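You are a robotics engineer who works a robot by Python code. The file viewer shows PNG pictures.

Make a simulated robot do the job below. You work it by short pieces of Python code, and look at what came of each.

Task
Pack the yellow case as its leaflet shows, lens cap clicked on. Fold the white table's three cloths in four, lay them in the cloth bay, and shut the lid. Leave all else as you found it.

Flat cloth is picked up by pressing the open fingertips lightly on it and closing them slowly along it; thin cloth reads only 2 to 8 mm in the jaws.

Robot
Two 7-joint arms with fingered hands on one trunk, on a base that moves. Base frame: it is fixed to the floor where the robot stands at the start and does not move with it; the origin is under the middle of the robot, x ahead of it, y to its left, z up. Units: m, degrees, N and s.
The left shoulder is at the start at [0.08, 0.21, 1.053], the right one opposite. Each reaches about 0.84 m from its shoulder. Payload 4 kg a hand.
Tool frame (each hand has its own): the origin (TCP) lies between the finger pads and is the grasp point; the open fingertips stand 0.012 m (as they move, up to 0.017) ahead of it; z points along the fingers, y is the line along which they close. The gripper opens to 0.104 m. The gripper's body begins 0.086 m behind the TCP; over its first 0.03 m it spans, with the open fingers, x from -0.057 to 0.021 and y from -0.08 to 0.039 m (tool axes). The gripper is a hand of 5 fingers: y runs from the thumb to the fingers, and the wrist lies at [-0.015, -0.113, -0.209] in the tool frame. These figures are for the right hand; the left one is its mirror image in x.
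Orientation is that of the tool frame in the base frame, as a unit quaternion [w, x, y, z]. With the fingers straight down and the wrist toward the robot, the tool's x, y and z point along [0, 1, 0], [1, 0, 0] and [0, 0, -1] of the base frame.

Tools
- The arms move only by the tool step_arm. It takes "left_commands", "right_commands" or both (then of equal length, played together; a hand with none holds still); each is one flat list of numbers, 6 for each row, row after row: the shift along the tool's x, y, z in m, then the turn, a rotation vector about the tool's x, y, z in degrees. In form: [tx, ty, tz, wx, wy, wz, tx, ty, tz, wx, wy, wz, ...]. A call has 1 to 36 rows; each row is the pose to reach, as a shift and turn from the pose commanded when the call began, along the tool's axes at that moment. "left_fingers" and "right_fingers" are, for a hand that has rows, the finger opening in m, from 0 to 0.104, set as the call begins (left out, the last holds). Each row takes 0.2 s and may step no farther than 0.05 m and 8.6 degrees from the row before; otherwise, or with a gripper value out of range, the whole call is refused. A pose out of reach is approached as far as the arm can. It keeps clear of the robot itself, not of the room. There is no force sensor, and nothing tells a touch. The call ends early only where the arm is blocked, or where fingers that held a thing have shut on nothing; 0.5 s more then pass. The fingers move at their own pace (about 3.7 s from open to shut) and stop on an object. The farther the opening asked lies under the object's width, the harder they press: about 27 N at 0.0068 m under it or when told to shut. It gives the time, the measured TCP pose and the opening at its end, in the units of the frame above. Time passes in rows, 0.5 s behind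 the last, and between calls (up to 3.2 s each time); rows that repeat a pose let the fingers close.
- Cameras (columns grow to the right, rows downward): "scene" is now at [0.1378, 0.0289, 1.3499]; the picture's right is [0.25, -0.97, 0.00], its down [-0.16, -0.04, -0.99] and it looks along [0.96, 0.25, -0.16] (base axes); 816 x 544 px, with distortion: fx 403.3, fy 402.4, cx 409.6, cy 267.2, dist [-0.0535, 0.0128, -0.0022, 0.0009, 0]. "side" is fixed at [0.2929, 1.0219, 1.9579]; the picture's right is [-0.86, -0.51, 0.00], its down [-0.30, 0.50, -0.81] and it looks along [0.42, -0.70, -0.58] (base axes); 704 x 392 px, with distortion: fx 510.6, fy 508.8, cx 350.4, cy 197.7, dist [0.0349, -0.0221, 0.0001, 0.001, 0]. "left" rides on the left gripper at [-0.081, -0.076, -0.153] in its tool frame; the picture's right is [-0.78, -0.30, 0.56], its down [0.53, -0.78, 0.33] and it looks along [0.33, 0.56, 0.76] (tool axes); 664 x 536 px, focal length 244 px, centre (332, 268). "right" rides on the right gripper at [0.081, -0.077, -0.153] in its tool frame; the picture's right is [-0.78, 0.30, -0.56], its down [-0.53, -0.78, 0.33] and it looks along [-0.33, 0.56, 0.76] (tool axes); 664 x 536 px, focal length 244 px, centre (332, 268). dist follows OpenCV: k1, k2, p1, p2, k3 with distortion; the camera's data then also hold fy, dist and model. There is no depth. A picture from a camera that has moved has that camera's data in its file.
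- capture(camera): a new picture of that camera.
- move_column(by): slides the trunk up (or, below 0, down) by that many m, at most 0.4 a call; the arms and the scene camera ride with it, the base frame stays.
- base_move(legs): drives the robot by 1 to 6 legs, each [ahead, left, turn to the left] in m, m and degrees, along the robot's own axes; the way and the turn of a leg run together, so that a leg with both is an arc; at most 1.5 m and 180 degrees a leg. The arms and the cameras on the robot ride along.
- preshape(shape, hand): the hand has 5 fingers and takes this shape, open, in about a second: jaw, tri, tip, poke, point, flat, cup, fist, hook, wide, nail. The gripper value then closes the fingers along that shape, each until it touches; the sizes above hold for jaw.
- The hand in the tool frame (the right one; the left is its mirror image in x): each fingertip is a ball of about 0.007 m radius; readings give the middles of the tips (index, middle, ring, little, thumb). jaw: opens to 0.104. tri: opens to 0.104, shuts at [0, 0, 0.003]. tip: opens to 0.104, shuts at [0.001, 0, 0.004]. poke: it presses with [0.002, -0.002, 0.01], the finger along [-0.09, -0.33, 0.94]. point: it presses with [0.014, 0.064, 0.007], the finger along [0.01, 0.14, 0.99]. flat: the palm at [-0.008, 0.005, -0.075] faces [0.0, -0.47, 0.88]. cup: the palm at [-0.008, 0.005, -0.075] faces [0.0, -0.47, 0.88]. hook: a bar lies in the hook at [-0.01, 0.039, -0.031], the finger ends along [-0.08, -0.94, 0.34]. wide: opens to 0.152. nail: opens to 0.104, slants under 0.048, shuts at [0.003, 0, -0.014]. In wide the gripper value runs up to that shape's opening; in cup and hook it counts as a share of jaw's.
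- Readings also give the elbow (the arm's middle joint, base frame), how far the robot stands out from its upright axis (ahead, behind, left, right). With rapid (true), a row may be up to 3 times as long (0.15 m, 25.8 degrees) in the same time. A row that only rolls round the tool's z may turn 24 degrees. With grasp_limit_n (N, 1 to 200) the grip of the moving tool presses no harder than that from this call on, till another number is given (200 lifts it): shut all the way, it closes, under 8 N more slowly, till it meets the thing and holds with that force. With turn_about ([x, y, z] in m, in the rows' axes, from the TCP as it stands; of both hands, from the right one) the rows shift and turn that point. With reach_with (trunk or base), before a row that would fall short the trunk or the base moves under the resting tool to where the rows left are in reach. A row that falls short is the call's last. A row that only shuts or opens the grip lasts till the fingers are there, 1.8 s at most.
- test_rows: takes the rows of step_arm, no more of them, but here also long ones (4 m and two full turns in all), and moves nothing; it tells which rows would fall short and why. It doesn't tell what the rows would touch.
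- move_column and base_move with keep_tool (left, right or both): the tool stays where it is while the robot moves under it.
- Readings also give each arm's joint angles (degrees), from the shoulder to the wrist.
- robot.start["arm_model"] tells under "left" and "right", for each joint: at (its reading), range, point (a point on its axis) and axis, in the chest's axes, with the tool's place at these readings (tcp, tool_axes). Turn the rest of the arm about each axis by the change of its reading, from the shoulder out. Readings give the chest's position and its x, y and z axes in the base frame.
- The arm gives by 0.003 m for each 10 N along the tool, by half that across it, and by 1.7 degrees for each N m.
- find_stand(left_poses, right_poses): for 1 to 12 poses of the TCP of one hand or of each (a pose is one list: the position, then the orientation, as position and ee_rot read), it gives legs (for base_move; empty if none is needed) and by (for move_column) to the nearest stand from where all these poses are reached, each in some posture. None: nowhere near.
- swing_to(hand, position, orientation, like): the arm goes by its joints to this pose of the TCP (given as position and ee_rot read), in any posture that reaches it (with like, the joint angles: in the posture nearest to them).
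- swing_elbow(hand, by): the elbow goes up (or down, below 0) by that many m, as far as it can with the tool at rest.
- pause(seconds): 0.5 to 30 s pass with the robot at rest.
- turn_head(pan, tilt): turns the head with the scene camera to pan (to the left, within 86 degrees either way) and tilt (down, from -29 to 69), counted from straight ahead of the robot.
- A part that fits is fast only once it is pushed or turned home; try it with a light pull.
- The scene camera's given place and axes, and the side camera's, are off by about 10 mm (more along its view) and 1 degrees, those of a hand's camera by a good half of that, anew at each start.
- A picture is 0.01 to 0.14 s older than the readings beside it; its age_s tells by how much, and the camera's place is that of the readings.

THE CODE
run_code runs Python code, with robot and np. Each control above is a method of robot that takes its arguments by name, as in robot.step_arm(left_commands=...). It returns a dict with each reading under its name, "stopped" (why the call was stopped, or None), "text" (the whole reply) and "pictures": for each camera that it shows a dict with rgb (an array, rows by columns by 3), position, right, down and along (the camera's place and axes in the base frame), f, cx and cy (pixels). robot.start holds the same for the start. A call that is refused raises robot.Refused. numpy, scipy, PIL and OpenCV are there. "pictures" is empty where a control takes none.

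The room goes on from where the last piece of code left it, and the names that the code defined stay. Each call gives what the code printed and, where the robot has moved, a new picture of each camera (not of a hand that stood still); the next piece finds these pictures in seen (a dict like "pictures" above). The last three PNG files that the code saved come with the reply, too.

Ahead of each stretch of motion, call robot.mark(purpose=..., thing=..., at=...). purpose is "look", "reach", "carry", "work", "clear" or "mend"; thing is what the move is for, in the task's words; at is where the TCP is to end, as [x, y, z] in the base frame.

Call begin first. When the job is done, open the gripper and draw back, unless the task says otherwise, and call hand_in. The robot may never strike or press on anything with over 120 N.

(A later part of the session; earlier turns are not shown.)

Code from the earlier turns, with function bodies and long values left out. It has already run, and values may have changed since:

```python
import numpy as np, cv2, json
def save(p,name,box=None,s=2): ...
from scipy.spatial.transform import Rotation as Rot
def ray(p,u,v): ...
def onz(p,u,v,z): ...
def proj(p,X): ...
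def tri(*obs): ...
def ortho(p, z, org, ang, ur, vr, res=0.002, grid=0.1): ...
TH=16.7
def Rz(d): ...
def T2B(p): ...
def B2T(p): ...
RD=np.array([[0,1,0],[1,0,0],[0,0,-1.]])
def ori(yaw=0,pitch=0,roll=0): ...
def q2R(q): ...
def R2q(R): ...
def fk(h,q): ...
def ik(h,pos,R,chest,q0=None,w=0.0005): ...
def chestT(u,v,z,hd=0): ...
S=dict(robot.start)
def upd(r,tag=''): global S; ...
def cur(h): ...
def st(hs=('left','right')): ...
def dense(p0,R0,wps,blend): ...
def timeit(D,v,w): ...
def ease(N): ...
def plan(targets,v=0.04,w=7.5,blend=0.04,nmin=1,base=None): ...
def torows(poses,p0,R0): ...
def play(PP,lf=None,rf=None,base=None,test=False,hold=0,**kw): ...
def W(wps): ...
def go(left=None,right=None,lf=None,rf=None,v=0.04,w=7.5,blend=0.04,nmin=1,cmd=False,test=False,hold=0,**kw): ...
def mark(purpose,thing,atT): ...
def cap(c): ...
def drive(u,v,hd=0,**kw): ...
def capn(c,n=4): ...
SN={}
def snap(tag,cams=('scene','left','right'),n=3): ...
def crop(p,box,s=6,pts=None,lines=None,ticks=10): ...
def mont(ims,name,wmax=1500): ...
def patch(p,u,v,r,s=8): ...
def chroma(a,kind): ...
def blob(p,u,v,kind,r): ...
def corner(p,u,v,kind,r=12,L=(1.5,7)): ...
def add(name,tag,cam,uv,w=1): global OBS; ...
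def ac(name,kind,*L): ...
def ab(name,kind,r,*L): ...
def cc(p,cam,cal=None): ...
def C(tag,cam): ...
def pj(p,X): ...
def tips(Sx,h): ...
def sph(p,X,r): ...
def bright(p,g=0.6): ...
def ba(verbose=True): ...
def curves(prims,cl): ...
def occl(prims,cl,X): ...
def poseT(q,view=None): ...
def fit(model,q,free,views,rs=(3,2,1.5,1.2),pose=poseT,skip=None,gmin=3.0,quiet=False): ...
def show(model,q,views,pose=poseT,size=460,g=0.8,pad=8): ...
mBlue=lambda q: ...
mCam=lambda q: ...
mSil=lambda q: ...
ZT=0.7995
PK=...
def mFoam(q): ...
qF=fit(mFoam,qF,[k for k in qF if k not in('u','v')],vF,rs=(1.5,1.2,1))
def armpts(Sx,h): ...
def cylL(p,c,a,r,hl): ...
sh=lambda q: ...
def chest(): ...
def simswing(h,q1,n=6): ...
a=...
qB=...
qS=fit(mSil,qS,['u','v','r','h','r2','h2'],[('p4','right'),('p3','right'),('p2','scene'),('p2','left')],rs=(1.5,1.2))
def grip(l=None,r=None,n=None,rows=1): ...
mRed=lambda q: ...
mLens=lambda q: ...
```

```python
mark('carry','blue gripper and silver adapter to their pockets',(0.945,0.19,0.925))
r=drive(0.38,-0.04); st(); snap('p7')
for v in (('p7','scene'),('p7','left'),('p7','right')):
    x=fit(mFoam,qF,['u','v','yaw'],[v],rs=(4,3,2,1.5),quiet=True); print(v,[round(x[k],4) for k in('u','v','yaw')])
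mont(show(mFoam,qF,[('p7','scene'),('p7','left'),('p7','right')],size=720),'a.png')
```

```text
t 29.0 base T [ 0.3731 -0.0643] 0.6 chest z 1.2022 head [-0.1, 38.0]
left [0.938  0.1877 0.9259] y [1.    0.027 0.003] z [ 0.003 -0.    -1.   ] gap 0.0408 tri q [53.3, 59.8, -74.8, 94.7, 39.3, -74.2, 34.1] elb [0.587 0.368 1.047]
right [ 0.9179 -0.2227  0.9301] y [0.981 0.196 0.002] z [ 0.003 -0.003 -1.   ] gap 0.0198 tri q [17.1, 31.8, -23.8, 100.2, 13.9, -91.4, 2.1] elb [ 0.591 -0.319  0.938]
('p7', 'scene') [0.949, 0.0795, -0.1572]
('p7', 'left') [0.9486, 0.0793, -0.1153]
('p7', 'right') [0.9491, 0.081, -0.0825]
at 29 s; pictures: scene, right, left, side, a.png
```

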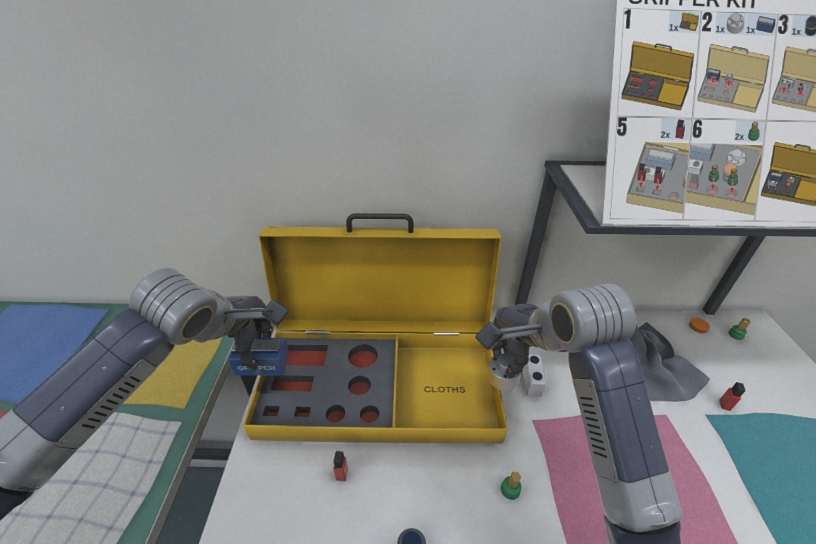

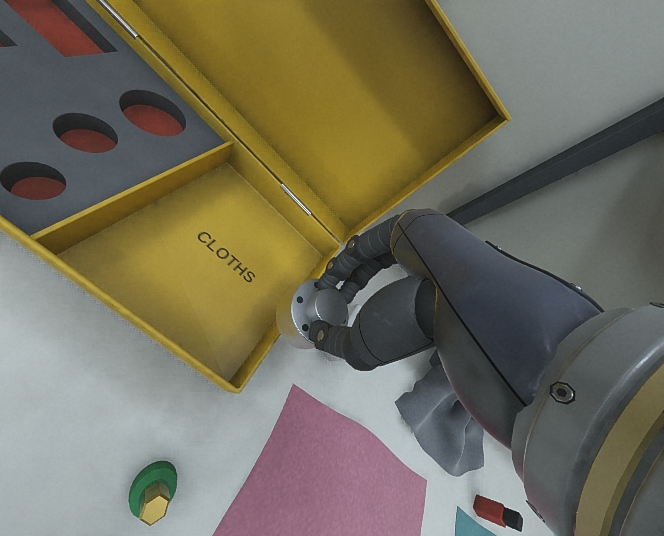

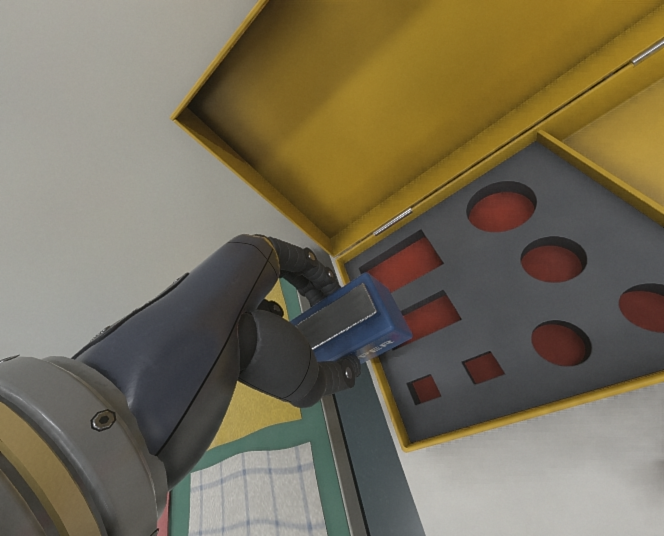

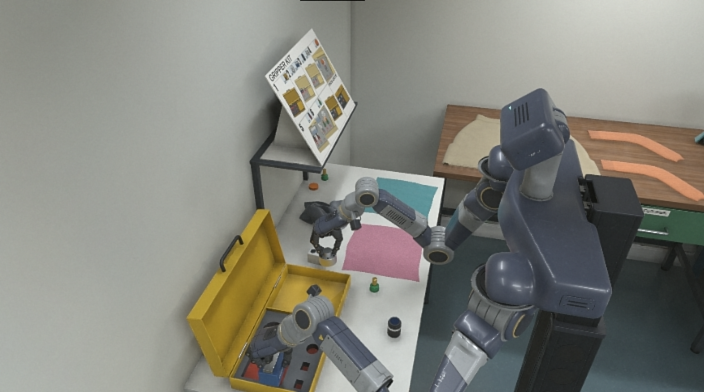

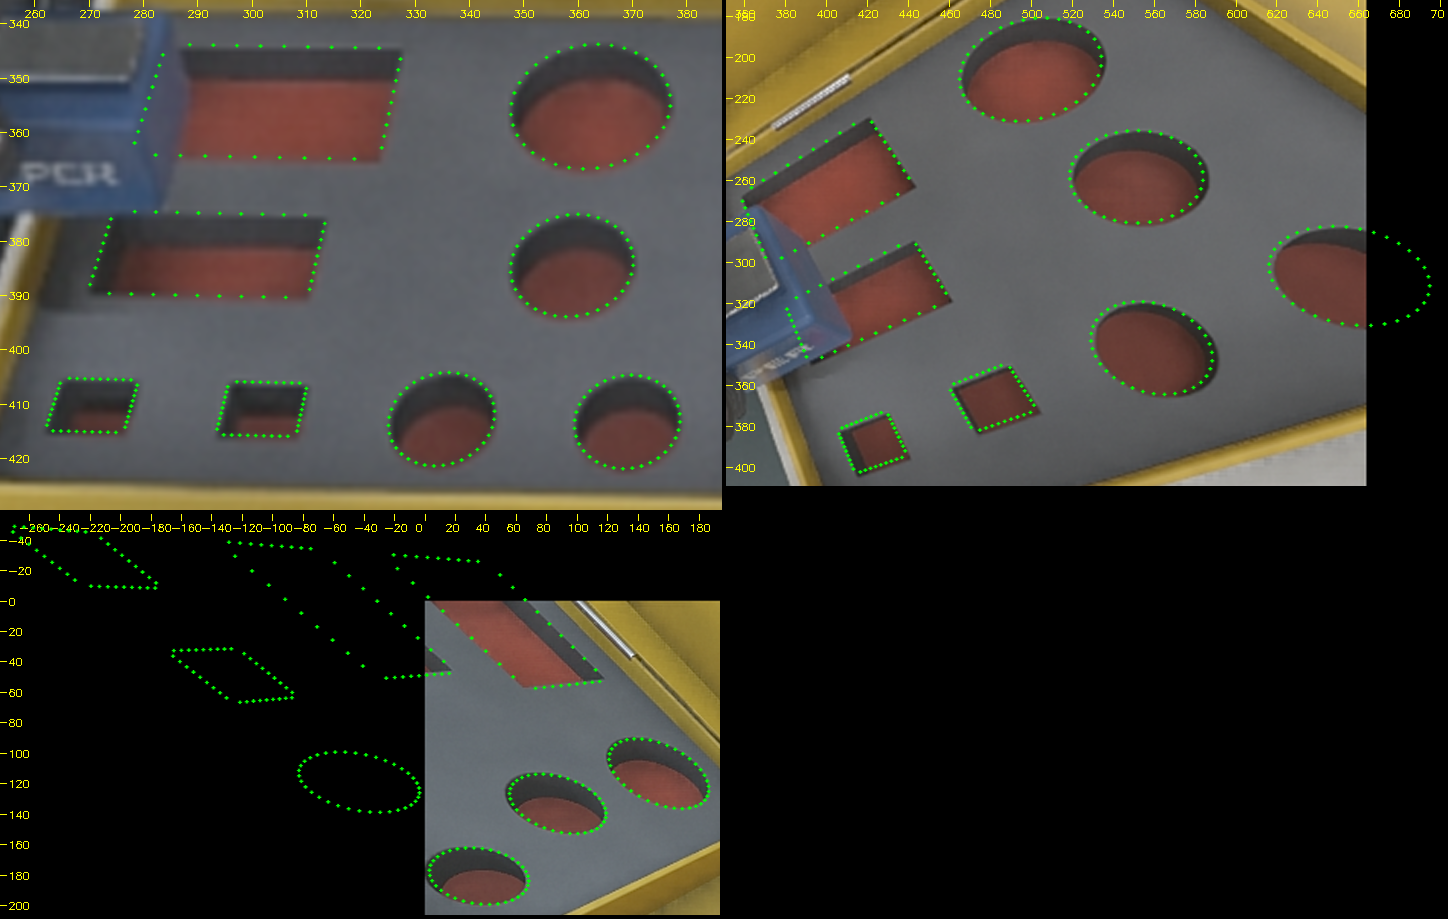

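```python
vF=[('p0','right'),('p7','scene'),('p7','left'),('p7','right'),('p2','side')]
qF=fit(mFoam,qF,[k for k in qF if k not in('u','v')],vF,rs=(3,2,1.5,1))
def pocket(k):
    R,t=poseT(qF); return B2T(R@np.array([qF[k+'u']-0.95,qF[k+'v']-0.08,0])+t)
def mFloor(q): return [('circ',qF[k+'u']-0.95,qF[k+'v']-0.08,0,-q['d'],qF[k+'r']) for k in('sil','lens','g1')]
x=fit(mFloor,dict(u=qF['u'],v=qF['v'],z=qF['z'],yaw=qF['yaw'],d=0.019),['d'],[('p7','scene'),('p7','left'),('p7','right')],rs=(3,2,1.5))
def poseH(h):
    def f(q,view):
        Sx=SN[view[0]]['S']; Rt=q2R(Sx[h+'_ee_rot'])@RD.T
        return Rt@Rot.from_euler('xyz',[q['rx'],q['ry'],q['yaw']],degrees=True).as_matrix(), np.array(Sx[h+'_position'])+Rt@np.array([q['u'],q['v'],q['z']])
    return f
hB=fit(mBlue,dict(qB,u=0,v=0,z=-0.038,yaw=0,rx=0,ry=0),['u','v','z','yaw','rx','ry'],[('p7','left'),('p7','scene'),('p6','left'),('p6','scene')],pose=poseH('left'),rs=(3,2,1.5,1))
hS=fit(mSil,dict(qS,u=0,v=0,z=-0.043,yaw=0,rx=0,ry=0),['u','v','z','rx','ry'],[('p7','right'),('p7','scene'),('p6','right'),('p6','scene')],pose=poseH('right'),rs=(3,2,1.5,1))
mont(show(mBlue,hB,[('p7','left'),('p7','scene')],poseH('left'),size=600)+show(mSil,hS,[('p7','right'),('p6','scene')],poseH('right'),size=600),'a.png')
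for k in PK: print(k,pocket(k))
```

```text
{'u': 0.95, 'v': 0.08, 'z': 0.83, 'yaw': -0.05, 'blueu': 1.0073, 'bluev': 0.14, 'bluea': 0.0508, 'blueb': 0.0871, 'camu': 0.9412, 'camv': 0.1468, 'cama': 0.0332, 'camb': 0.0732, 'r1u': 0.8834, 'r1v': 0.1705, 'r1a': 0.0192, 'r1b': 0.0251, 'r2u': 0.8834, 'r2v': 0.1167, 'r2a': 0.0192, 'r2b': 0.0252, 'silu': 1.0074, 'silv': 0.0251, 'silr': 0.0285, 'lensu': 0.9394, 'lensv': 0.0251, 'lensr': 0.0206, 'g1u': 0.8814, 'g1v': 0.0599, 'g1r': 0.0166, 'g2u': 0.8813, 'g2v': 0.002, 'g2r': 0.0167} n [273, 286, 256, 127, 283] mad 0.16
{'u': 0.95, 'v': 0.08, 'z': 0.83, 'yaw': -0.05, 'd': 0.019} n [60, 62, 30] mad 0.12
{'u': 0.001, 'v': 0.0004, 'z': -0.042, 'yaw': -0.12, 'a': 0.0438, 'b': 0.0838, 'h': 0.044, 'a2': 0.0229, 'b2': 0.0765, 'h2': 0.0497, 'rx': -1.29, 'ry': 0.2} n [99, 138, 103, 142] mad 0.19
{'u': -0.0024, 'v': 0.0009, 'z': -0.0418, 'r': 0.0264, 'h': 0.0307, 'r2': 0.0151, 'h2': 0.0439, 'yaw': 0, 'rx': 0.05, 'ry': 1.27} n [90, 88, 95, 101] mad 0.23
blue [1.0074 0.1399 0.83  ]
cam [0.9413 0.1468 0.83  ]
r1 [0.8834 0.1706 0.83  ]
r2 [0.8834 0.1168 0.83  ]
sil [1.0074 0.0251 0.83  ]
lens [0.9394 0.0251 0.83  ]
g1 [0.8814 0.0599 0.83  ]
g2 [0.8813 0.0021 0.83  ]
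at 29 s; pictures: a.png
```

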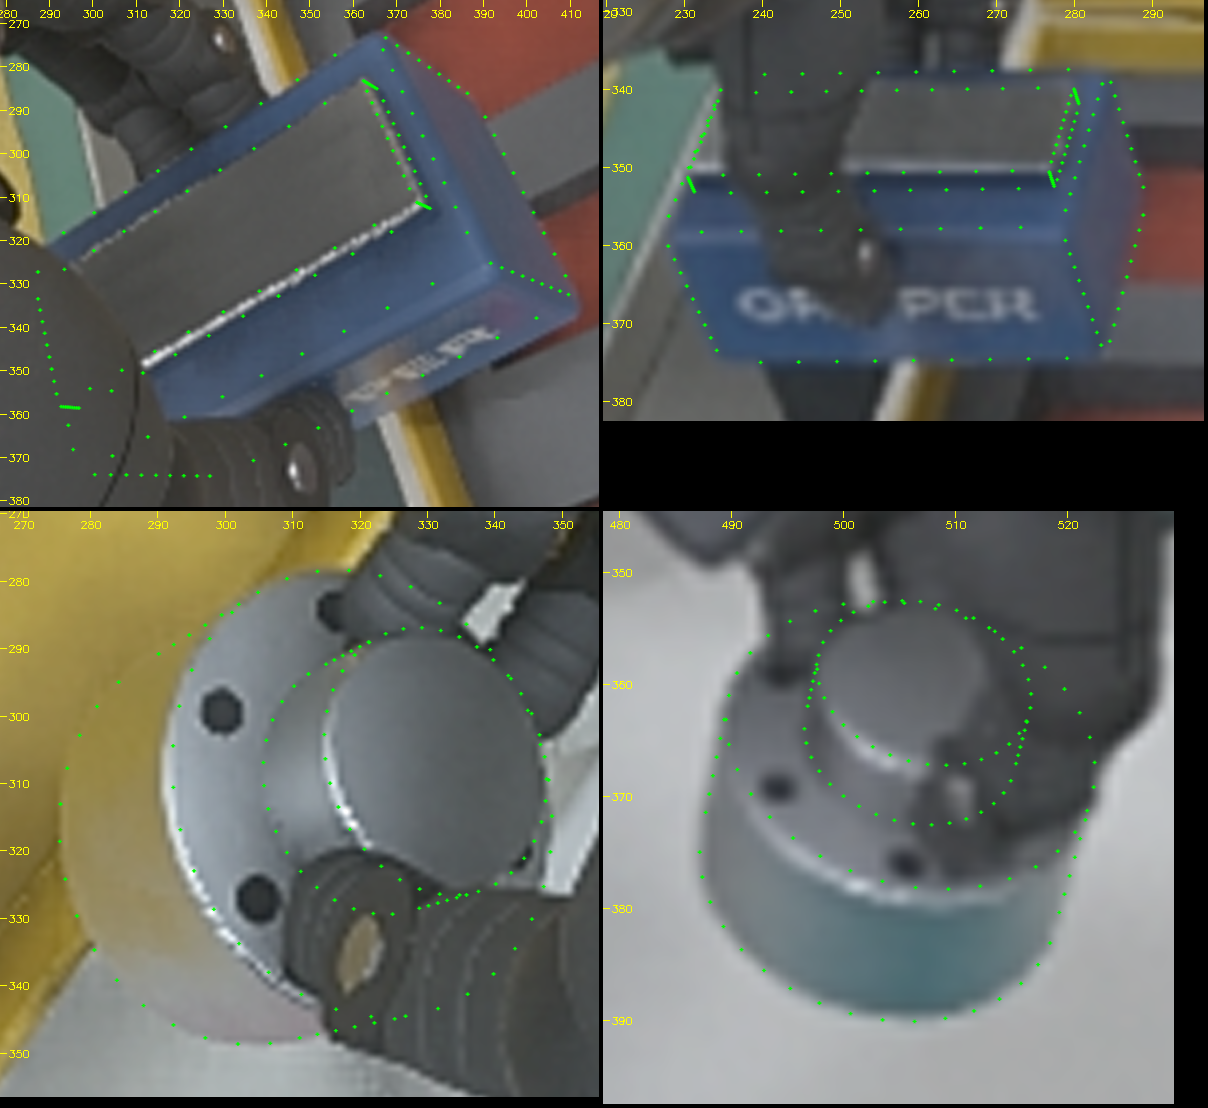

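```python
_curves0=curves
def curves(prims,cl):
    Pn=[];Tn=[];Vn=[]
    for pr in prims:
        if pr[0]=='box' and len(pr)>7:
            _,cx,cy,z0,z1,lx,ly,bv=pr; c=np.array([cx,cy,(z0+z1)/2]); hh=np.array([lx,ly,z1-z0])/2-bv; t=np.linspace(-0.85,0.85,11)
            for a in range(3):
                b,d=(a+1)%3,(a+2)%3
                for sb in(-1,1):
                    for sd in(-1,1):
                        X=np.tile(c,(11,1));X[:,a]+=t*hh[a];X[:,b]+=sb*hh[b];X[:,d]+=sd*hh[d]
                        fb=sb*(cl[b]-c[b])>hh[b]+bv; fd=sd*(cl[d]-c[d])>hh[d]+bv
                        n=np.cross(np.eye(3)[a],cl-X[5]);n/=np.linalg.norm(n)
                        if n[b]*sb+n[d]*sd<0:n=-n
                        Pn.append(X+bv*n);Tn.append(np.tile(np.eye(3)[a],(11,1)));Vn.append(np.full(11,fb!=fd))
        elif pr[0]=='cyl' and len(pr)>6:
            _,cx,cy,z0,z1,r,bv=pr; t=np.linspace(0,2*np.pi,48,endpoint=False); n=np.stack([np.cos(t),np.sin(t),0*t],1); tg=np.stack([-np.sin(t),np.cos(t),0*t],1)
            for z,sg in ((z1-bv,1),(z0+bv,-1)):
                X=np.array([cx,cy,z])+(r-bv)*n; m=np.cross(tg,cl-X); m/=np.linalg.norm(m,axis=1)[:,None]; m*=np.sign((m*n).sum(1)+m[:,2]*sg+1e-12)[:,None]
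                Pn.append(X+bv*m);Tn.append(tg);Vn.append((sg*(cl[2]-z)>0)!=(((cl-X)*n).sum(1)>0))
            d=cl[:2]-[cx,cy];L=np.linalg.norm(d);a0=np.arctan2(d[1],d[0]);da=np.arccos(min(1,r/L))
            for a in(a0+da,a0-da):
                zz=z0+(z1-z0)*np.linspace(0.15,0.85,8); Pn.append(np.stack([cx+r*np.cos(a)+0*zz,cy+r*np.sin(a)+0*zz,zz],1));Tn.append(np.tile([0,0,1.],(8,1)));Vn.append(np.full(8,L>r))
        else:
            a,b,c=_curves0([pr],cl);Pn.append(a);Tn.append(b);Vn.append(c)
    return np.concatenate(Pn),np.concatenate(Tn),np.concatenate(Vn)
def occl(prims,cl,X):
    o=np.zeros(len(X),bool); d=cl-X; d/=np.linalg.norm(d,axis=1)[:,None]
    Y=X[:,None,:]+d[:,None,:]*np.arange(0.001,0.12,0.001)[None,:,None]
    for pr in prims:
        if pr[0]=='box':
            bv=pr[7] if len(pr)>7 else 0; qd=abs(Y-[pr[1],pr[2],(pr[3]+pr[4])/2])-(np.array([pr[5],pr[6],pr[4]-pr[3]])/2-bv)
        elif pr[0]=='cyl':
            bv=pr[6] if len(pr)>6 else 0; qd=np.stack([np.hypot(Y[...,0]-pr[1],Y[...,1]-pr[2])-(pr[5]-bv),abs(Y[...,2]-(pr[3]+pr[4])/2)-((pr[4]-pr[3])/2-bv)],-1)
        else: continue
        sd=np.linalg.norm(np.clip(qd,0,None),axis=-1)+np.minimum(qd.max(-1),0)-bv; o|=(sd<-0.0003).any(1)
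    return o
mBlue=lambda q:[('box',0,0,0,q['h'],q['a'],q['b'],q['bv']),('box',0,0,q['h']-0.001,q['h2'],q['a2'],q['b2'],0.001)]
qB=fit(mBlue,dict(qB,a=0.0465,b=0.084,bv=0.003,b2=0.074,h=0.045,h2=0.051),['u','v','yaw','a','b','h','a2','b2','h2'],[('p4','left'),('p2','left'),('p2','scene'),('p4','scene'),('p2','side'),('p0','right')],rs=(2.5,2,1.5,1.2))
hB=fit(mBlue,dict(qB,u=-0.001,v=0,z=-0.038,yaw=0,rx=0,ry=0),['u','v','z','yaw','rx','ry'],[('p7','left'),('p7','scene'),('p6','left'),('p6','scene')],pose=poseH('left'),rs=(3,2,1.5,1))
mSil=lambda q:[('cyl',0,0,0,q['h'],q['r'],0.0012),('cyl',0,0,q['h']-0.001,q['h2'],q['r2'],0.001)]
qS=fit(mSil,qS,['u','v','r','h','r2','h2'],[('p4','right'),('p3','right'),('p2','scene'),('p2','left')],rs=(1.5,1.2))
hS=fit(mSil,dict(qS,u=-0.002,v=0,z=-0.043,yaw=0,rx=0,ry=0),['u','v','z','rx','ry'],[('p7','right'),('p7','scene'),('p6','right'),('p6','scene')],pose=poseH('right'),rs=(3,2,1.5,1))
mont(show(mBlue,qB,[('p4','left')],size=480)+show(mBlue,hB,[('p7','left'),('p7','scene')],poseH('left'),size=480)+show(mSil,hS,[('p7','right'),('p6','scene')],poseH('right'),size=480),'a.png')
```

```text
{'u': 1.0697, 'v': -0.3209, 'z': 0.7995, 'yaw': -16.64, 'a': 0.0462, 'b': 0.0841, 'h': 0.0454, 'a2': 0.0223, 'b2': 0.0758, 'h2': 0.0526, 'bv': 0.003} n [98, 104, 110, 108, 109, 109] mad 0.18
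{'u': -0.0027, 'v': -0.0011, 'z': -0.0401, 'yaw': -0.48, 'a': 0.0462, 'b': 0.0841, 'h': 0.0454, 'a2': 0.0223, 'b2': 0.0758, 'h2': 0.0526, 'bv': 0.003, 'rx': -1.93, 'ry': 3.51} n [75, 96, 82, 102] mad 0.18
{'u': 1.0034, 'v': -0.7465, 'z': 0.7995, 'r': 0.0271, 'h': 0.0302, 'r2': 0.015, 'h2': 0.0449} n [107, 111, 108, 72] mad 0.18
{'u': -0.0016, 'v': 0.0003, 'z': -0.042, 'r': 0.0271, 'h': 0.0302, 'r2': 0.015, 'h2': 0.0449, 'yaw': 0, 'rx': -0.64, 'ry': -0.92} n [98, 80, 104, 94] mad 0.22
at 29 s; pictures: a.png
```

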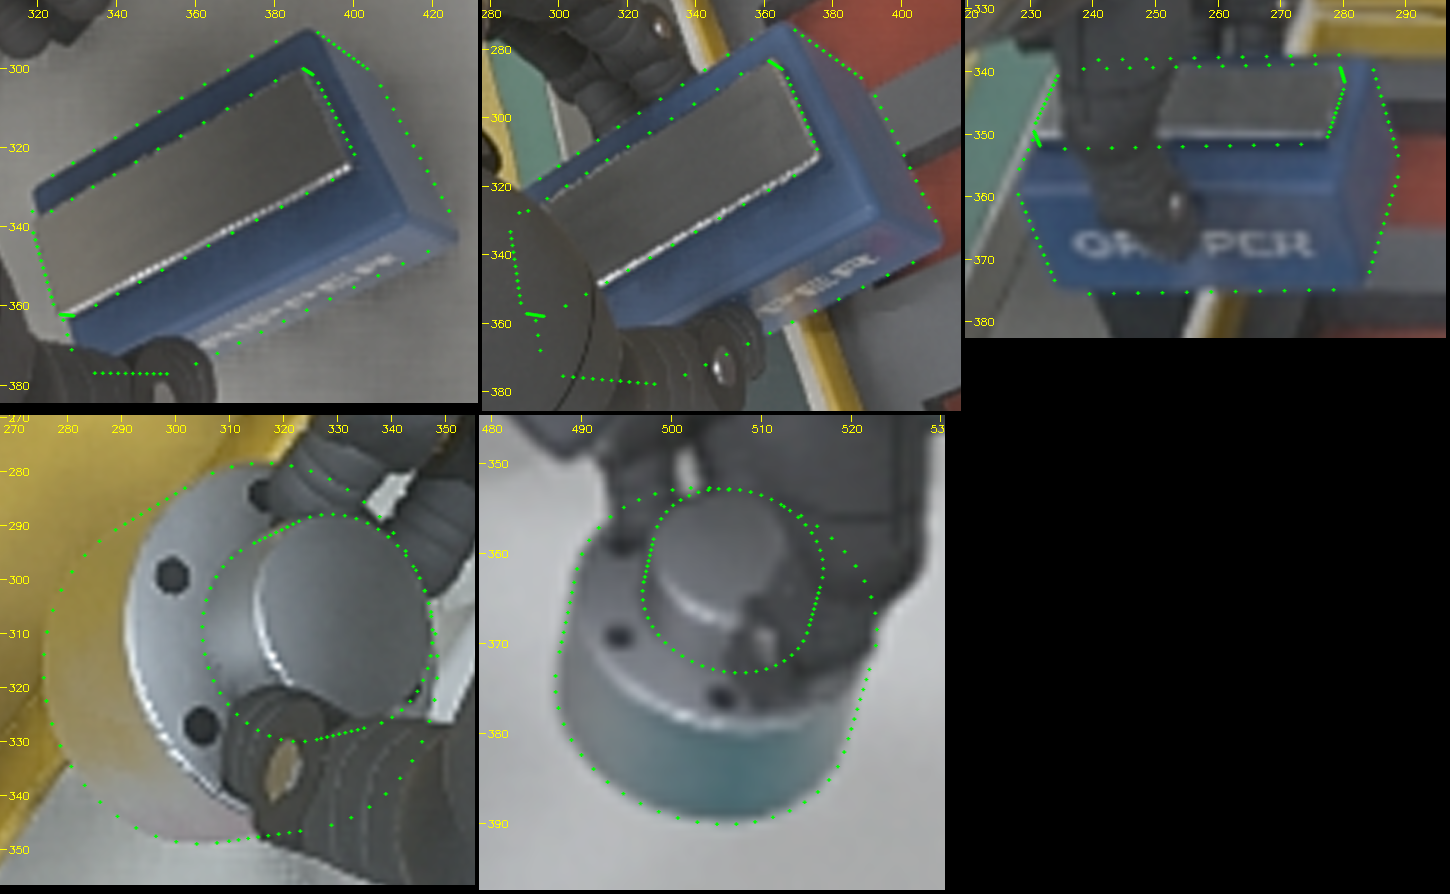

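```python
ZF=0.830; ZP=0.811
hB=fit(mBlue,dict(qB,u=-0.001,v=0,z=-0.038,yaw=0,rx=0,ry=0),['u','v','yaw'],[('p7','left'),('p6','left'),('p5','left')],pose=poseH('left'),rs=(3,2,1.5,1))
def tcp_for(hq,uv,zb,yaw):
    """TCP position (table frame) that puts the held thing's bottom centre at uv, zb with tool yaw"""
    return np.array([uv[0],uv[1],zb])-Rz(yaw)@np.array([hq['u'],hq['v'],hq['z']])
yw=qF['yaw']-hB['yaw']; t=tcp_for(hB,pocket('blue'),ZF+0.012,yw); print(t,yw)
mark('carry','blue gripper',t-[0,0,0.031])
r=go(left=[(t+[-0.005,0.003,0.02],ori(yw)),(t,ori(yw),0.015)],v=0.03,blend=0.02)
snap('p8',('left','scene')); st(['left'])
def check(tag,h,model,hq,k,free=('u','v','yaw'),size=700,skip=None):
    v=[(tag,h)]; hq=fit(model,hq,list(free),v,pose=poseH(h),rs=(2.5,1.5,1),quiet=True,skip=skip)
    f=fit(mFoam,qF,['u','v','yaw'],v,rs=(3,2,1.2),quiet=True); R,t=poseT(f); pk=B2T(R@np.array([qF[k+'u']-0.95,qF[k+'v']-0.08,0])+t)
    Ro,to=poseH(h)(hq,v[0]); Rt=Rz(-TH)@Ro; oy=np.degrees(np.arctan2(Rt[1,0],Rt[0,0])); o=B2T(to)
    print('in hand',{k_:round(hq[k_],4) for k_ in('u','v','z','yaw','rx','ry')},'\nobject',o,'yaw',round(oy,2),'pocket',pk,'yaw',round(f['yaw'],2),'shift mm',((pk-o)[:2]*1000).round(1))
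    mont(show(model,hq,v,poseH(h),size=size,pad=25)+show(mFoam,f,v,size=size),'a.png')
    return hq,pk,f['yaw'],o,oy
hB,pk,py,o,oy=check('p8','left',mBlue,hB,'blue')
```

```text
{'u': -0.0007, 'v': -0.0007, 'z': -0.038, 'yaw': 0.89, 'a': 0.0462, 'b': 0.0841, 'h': 0.0454, 'a2': 0.0223, 'b2': 0.0758, 'h2': 0.0526, 'bv': 0.003, 'rx': 0, 'ry': 0} n [60, 69, 58] mad 0.18
[1.0081 0.1406 0.88  ] -0.9339545566717717
t 30.5 base T [ 0.3732 -0.0642] 0.6 chest z 1.2025 head [-0.1, 38.0]
left [1.0082 0.1405 0.8799] y [ 1.    -0.02  -0.002] z [-0.002 -0.001 -1.   ] gap 0.0405 tri q [37.4, 60.5, -73.8, 74.5, 38.1, -63.7, 32.8] elb [0.644 0.324 1.05 ]
in hand {'u': -0.0008, 'v': -0.0001, 'z': -0.038, 'yaw': 0.2128, 'rx': 0, 'ry': 0} 
object [1.0074 0.1403 0.8419] yaw -0.96 pocket [1.0077 0.1398 0.83  ] yaw -0.06 shift mm [ 0.4 -0.5]
at 31 s; pictures: scene, left, side, a.png
```

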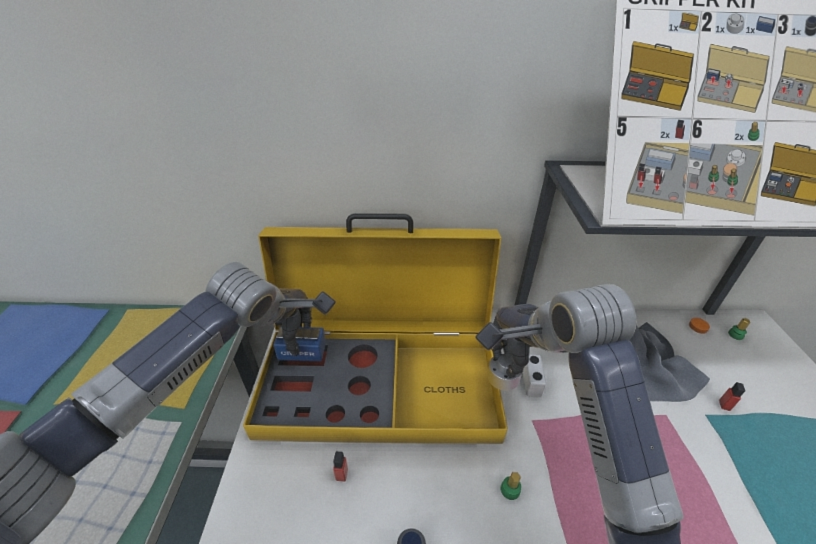

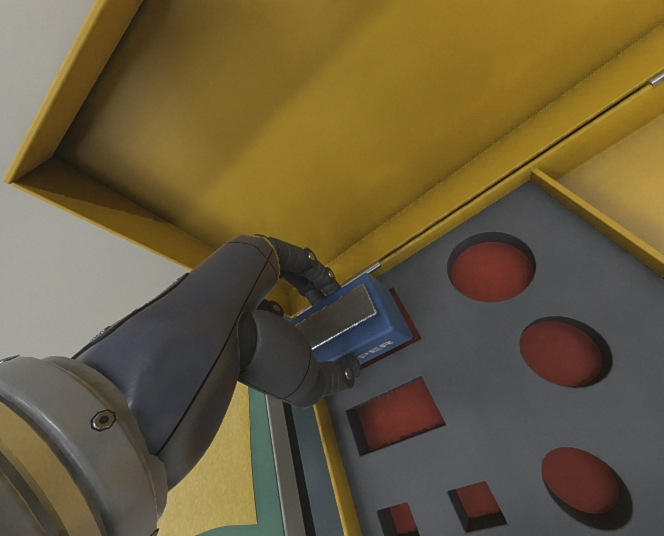

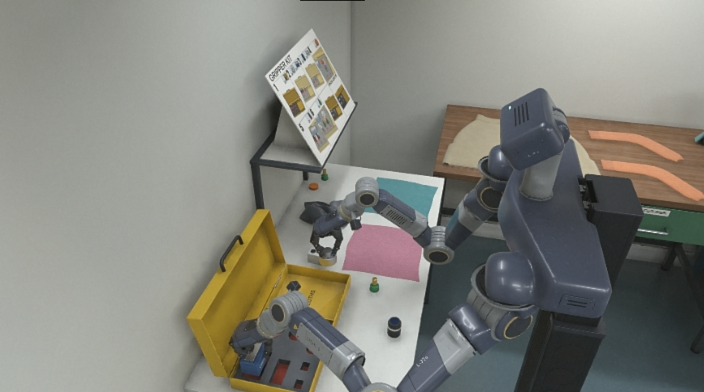

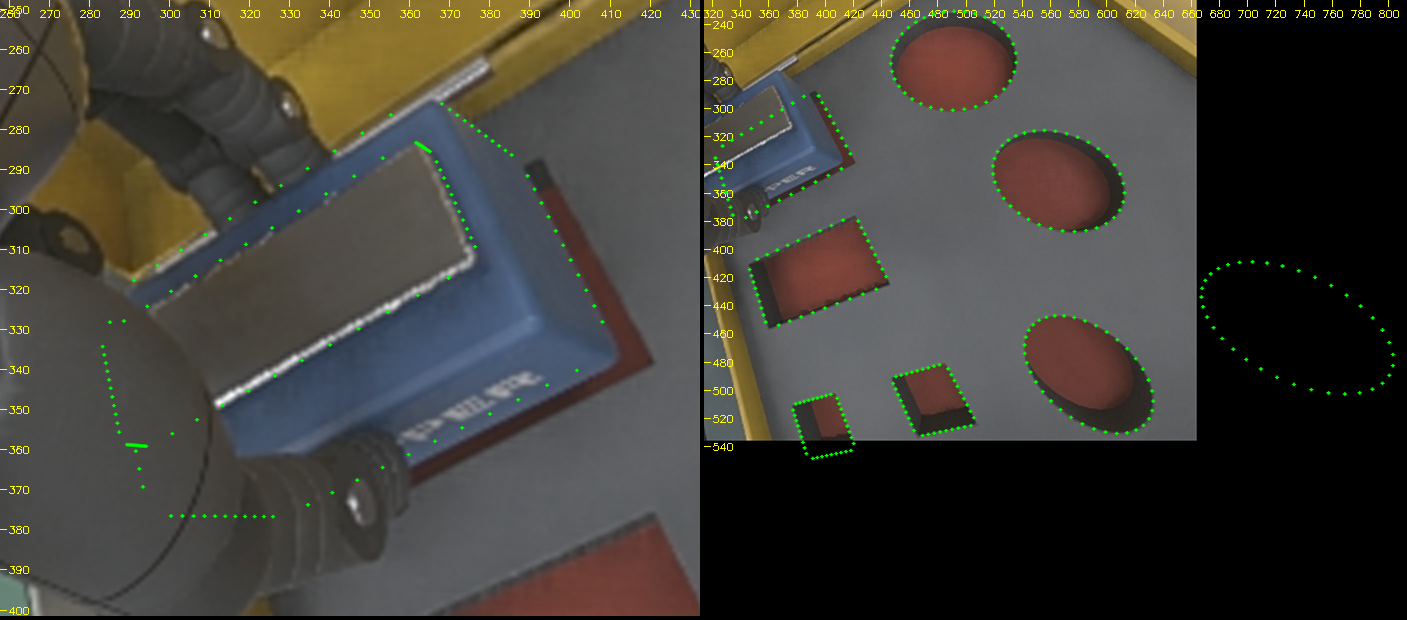

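```python
p,R=cur('left'); t=B2T(p)+[0.0010,-0.0004,0]; yw=-0.4
r=go(left=[((t[0],t[1],0.872),ori(yw)),((t[0],t[1],0.8495),ori(yw))],v=0.008,blend=0.003)
st(['left']); snap('p9',('left',))
mont(show(mBlue,hB,[('p9','left')],poseH('left'),size=700,pad=25),'a.png')
```

```text
t 32.0 base T [ 0.3732 -0.0642] 0.6 chest z 1.2025 head [-0.1, 38.0]
left [1.0095 0.1395 0.8493] y [ 1.    -0.008  0.001] z [ 0.001 -0.002 -1.   ] gap 0.0405 tri q [36.7, 57.3, -74.8, 71.9, 34.8, -60.1, 33.8] elb [0.639 0.316 1.036]
at 32 s; pictures: scene, left, side, a.png
```

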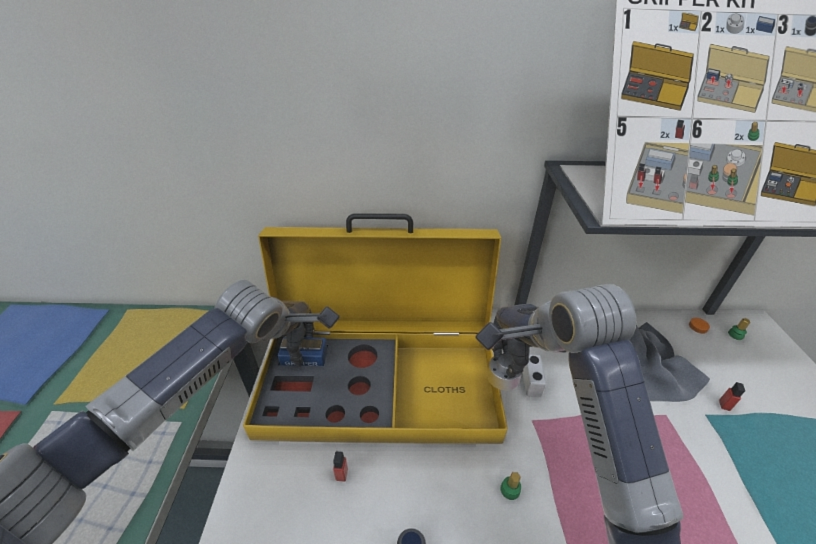

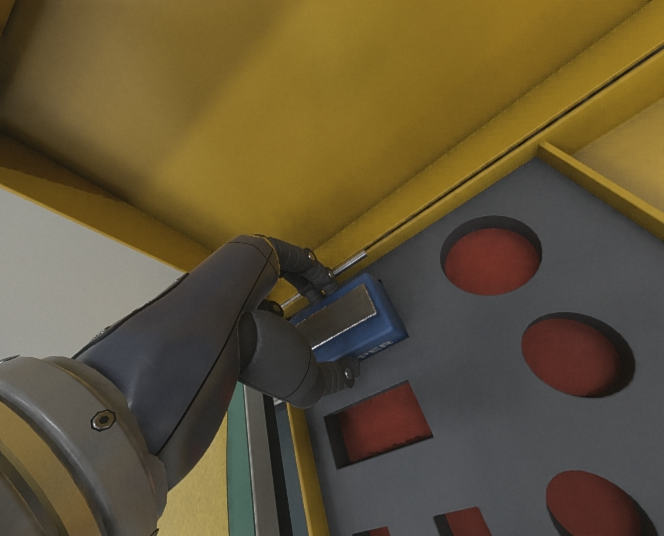

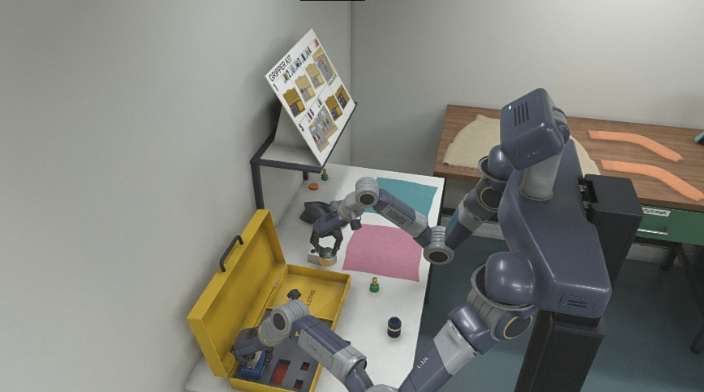

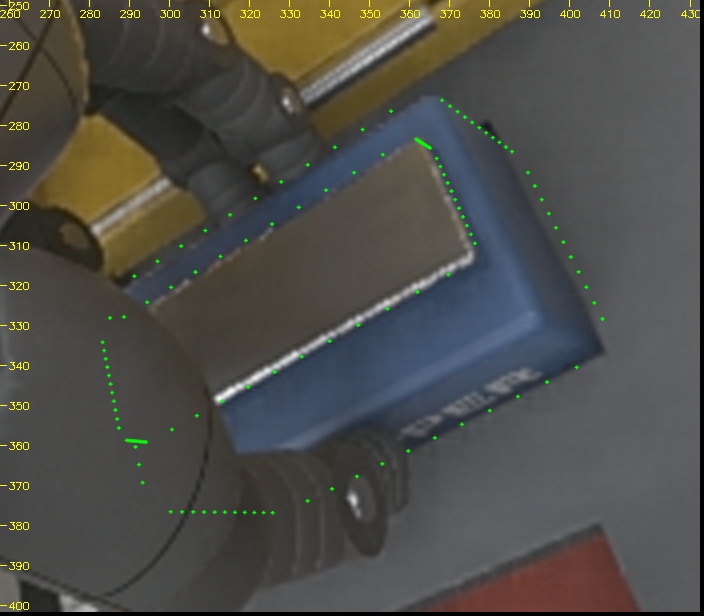

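```python
mLens=lambda q:[('cyl',0,0,0,q['h'],q['r'],0.001),('cyl',0,0,q['h']-0.002,q['h2'],q['r2'],0.001)]
vL=[('p1','right'),('p1','left'),('p2','scene'),('p0','right'),('p2','side'),('p0','left')]
qL=fit(mLens,dict(u=0.680,v=-0.0694,z=ZT,r=0.0185,h=0.035,r2=0.0175,h2=0.046),['u','v','r','h','r2','h2'],vL,rs=(2.5,2,1.5,1))
mCap=lambda q:[('cyl',0,0,0,q['h'],q['r'],0.001)]
vK=[('p4','right'),('p5','right'),('p2','left'),('p2','scene'),('p6','right')]
qK=fit(mCap,dict(u=1.1157,v=-0.714,z=ZT,r=0.0195,h=0.013),['u','v','r','h'],vK,rs=(2.5,2,1.5,1))
mont(show(mLens,qL,vL[:3],size=480)+show(mCap,qK,vK[1:4],size=480),'a.png')
print('red L',B2T(tri((C('p7','scene'),339,455),(C('p0','right'),83,152),(C('p2','side'),347,342))[0]))
print('grn L',B2T(tri((C('p7','scene'),515,476),(C('p7','right'),153,512),(C('p2','side'),374.7,278.5))[0]))
print('red R',B2T(tri((C('p2','scene'),460,374),(C('p2','right'),222,176),(C('p2','left'),596.5,70))[0]))
print('grn R',B2T(tri((C('p2','scene'),511.3,309.5),(C('p2','right'),341,183))[0]))
```

```text
{'u': 0.6823, 'v': -0.0693, 'z': 0.7995, 'r': 0.0185, 'h': 0.0373, 'r2': 0.0186, 'h2': 0.0461} n [89, 105, 90, 104, 106, 105] mad 0.22
{'u': 1.117, 'v': -0.7142, 'z': 0.7995, 'r': 0.0195, 'h': 0.0115} n [63, 64, 64, 64, 64] mad 0.15
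red L [0.7922 0.0399 0.8585]
grn L [ 0.7675 -0.2214  0.8476]
red R [ 0.915  -0.6515  0.8597]
grn R [ 1.0956 -0.7867  0.8427]
at 32 s; pictures: a.png
```

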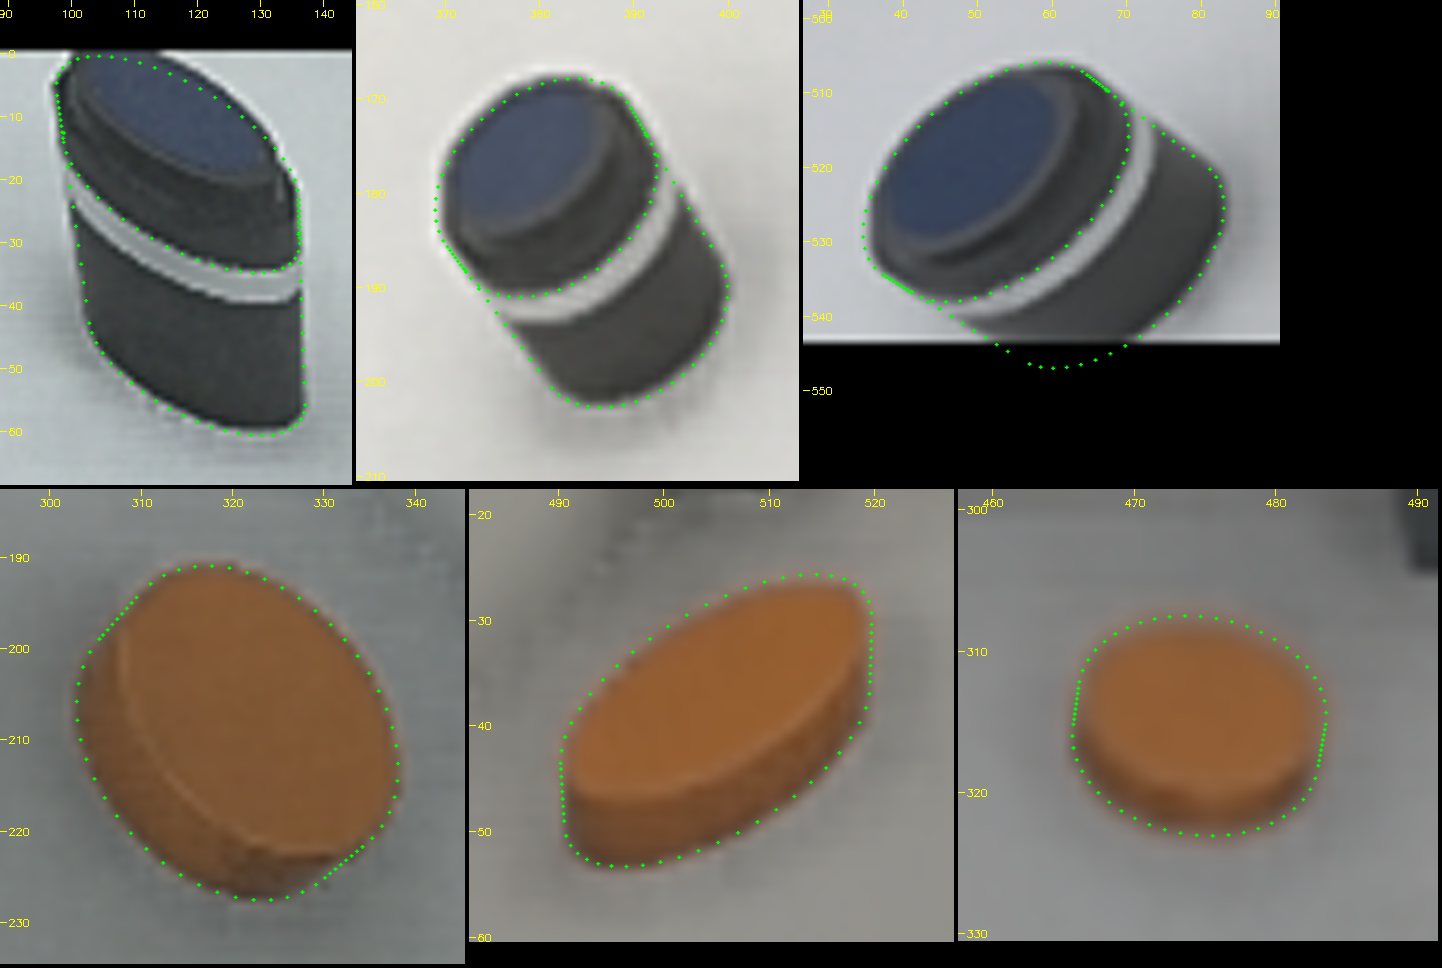

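```python
mark('clear','blue gripper',(1.0,0.14,0.89))
grip(l=0.055)
hS=fit(mSil,dict(qS,u=-0.002,v=0,z=-0.043,yaw=0,rx=0,ry=0),['u','v'],[('p7','right'),('p6','right')],pose=poseH('right'),rs=(3,2,1.5,1))
yw=25; t=tcp_for(hS,pocket('sil'),ZF+0.012,yw)
mark('carry','silver adapter',t-[0,0,0.031])
pl=B2T(cur('left')[0]); pr=B2T(cur('right')[0])
r=go(left=[(pl+[0,0,0.045],ori(0),0.025),((0.77,0.14,0.92),ori(-22))],right=[((0.95,-0.12,0.925),ori(18),0.03),(t+[-0.004,-0.008,0.025],ori(yw),0.03),(t,ori(yw),0.015)],blend=0.02)
snap('p10'); st()
hS,pk,py,o,oy=check('p10','right',mSil,hS,'sil',free=('u','v'))
x=fit(mBlue,dict(qB,u=1.0074,v=0.14,z=ZP,yaw=0),['u','v','z','yaw'],[('p10','scene'),('p10','right')])
```

```text
left gap 0.0546 [[-0.0076, 0.0346, 0.0041], [0.009, 0.0332, 0.0023], [-0.0008, -0.036, 0.0023]] [1.0089 0.1398 0.8498]
{'u': -0.0014, 'v': -0.0001, 'z': -0.043, 'r': 0.0271, 'h': 0.0302, 'r2': 0.015, 'h2': 0.0449, 'yaw': 0, 'rx': 0, 'ry': 0} n [92, 103] mad 0.24
t 37.2 base T [ 0.3732 -0.0642] 0.6 chest z 1.2018 head [-0.1, 38.0]
left [0.7705 0.1393 0.9198] y [ 0.928 -0.371  0.   ] z [ 0.  0. -1.] gap 0.0552 tri q [81.3, 52.4, -93.1, 127.1, 45.4, -74.1, 18.2] elb [0.466 0.387 1.02 ]
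right [1.0082 0.0252 0.8843] y [ 0.906  0.422 -0.005] z [-0.004 -0.005 -1.   ] gap 0.0201 tri q [-14.4, 54.6, -28.2, 52.3, 15.0, -66.4, 13.3] elb [ 0.685 -0.219  1.014]
in hand {'u': -0.0011, 'v': 0.0001, 'z': -0.043, 'yaw': 0, 'rx': 0, 'ry': 0} 
object [1.007  0.0246 0.8413] yaw 24.99 pocket [1.0066 0.0244 0.83  ] yaw -0.07 shift mm [-0.4 -0.2]
{'u': 1.009, 'v': 0.1409, 'z': 0.8072, 'yaw': -0.26, 'a': 0.0462, 'b': 0.0841, 'h': 0.0454, 'a2': 0.0223, 'b2': 0.0758, 'h2': 0.0526, 'bv': 0.003} n [101, 87] mad 0.27
at 37 s; pictures: scene, right, left, side, a.png
```

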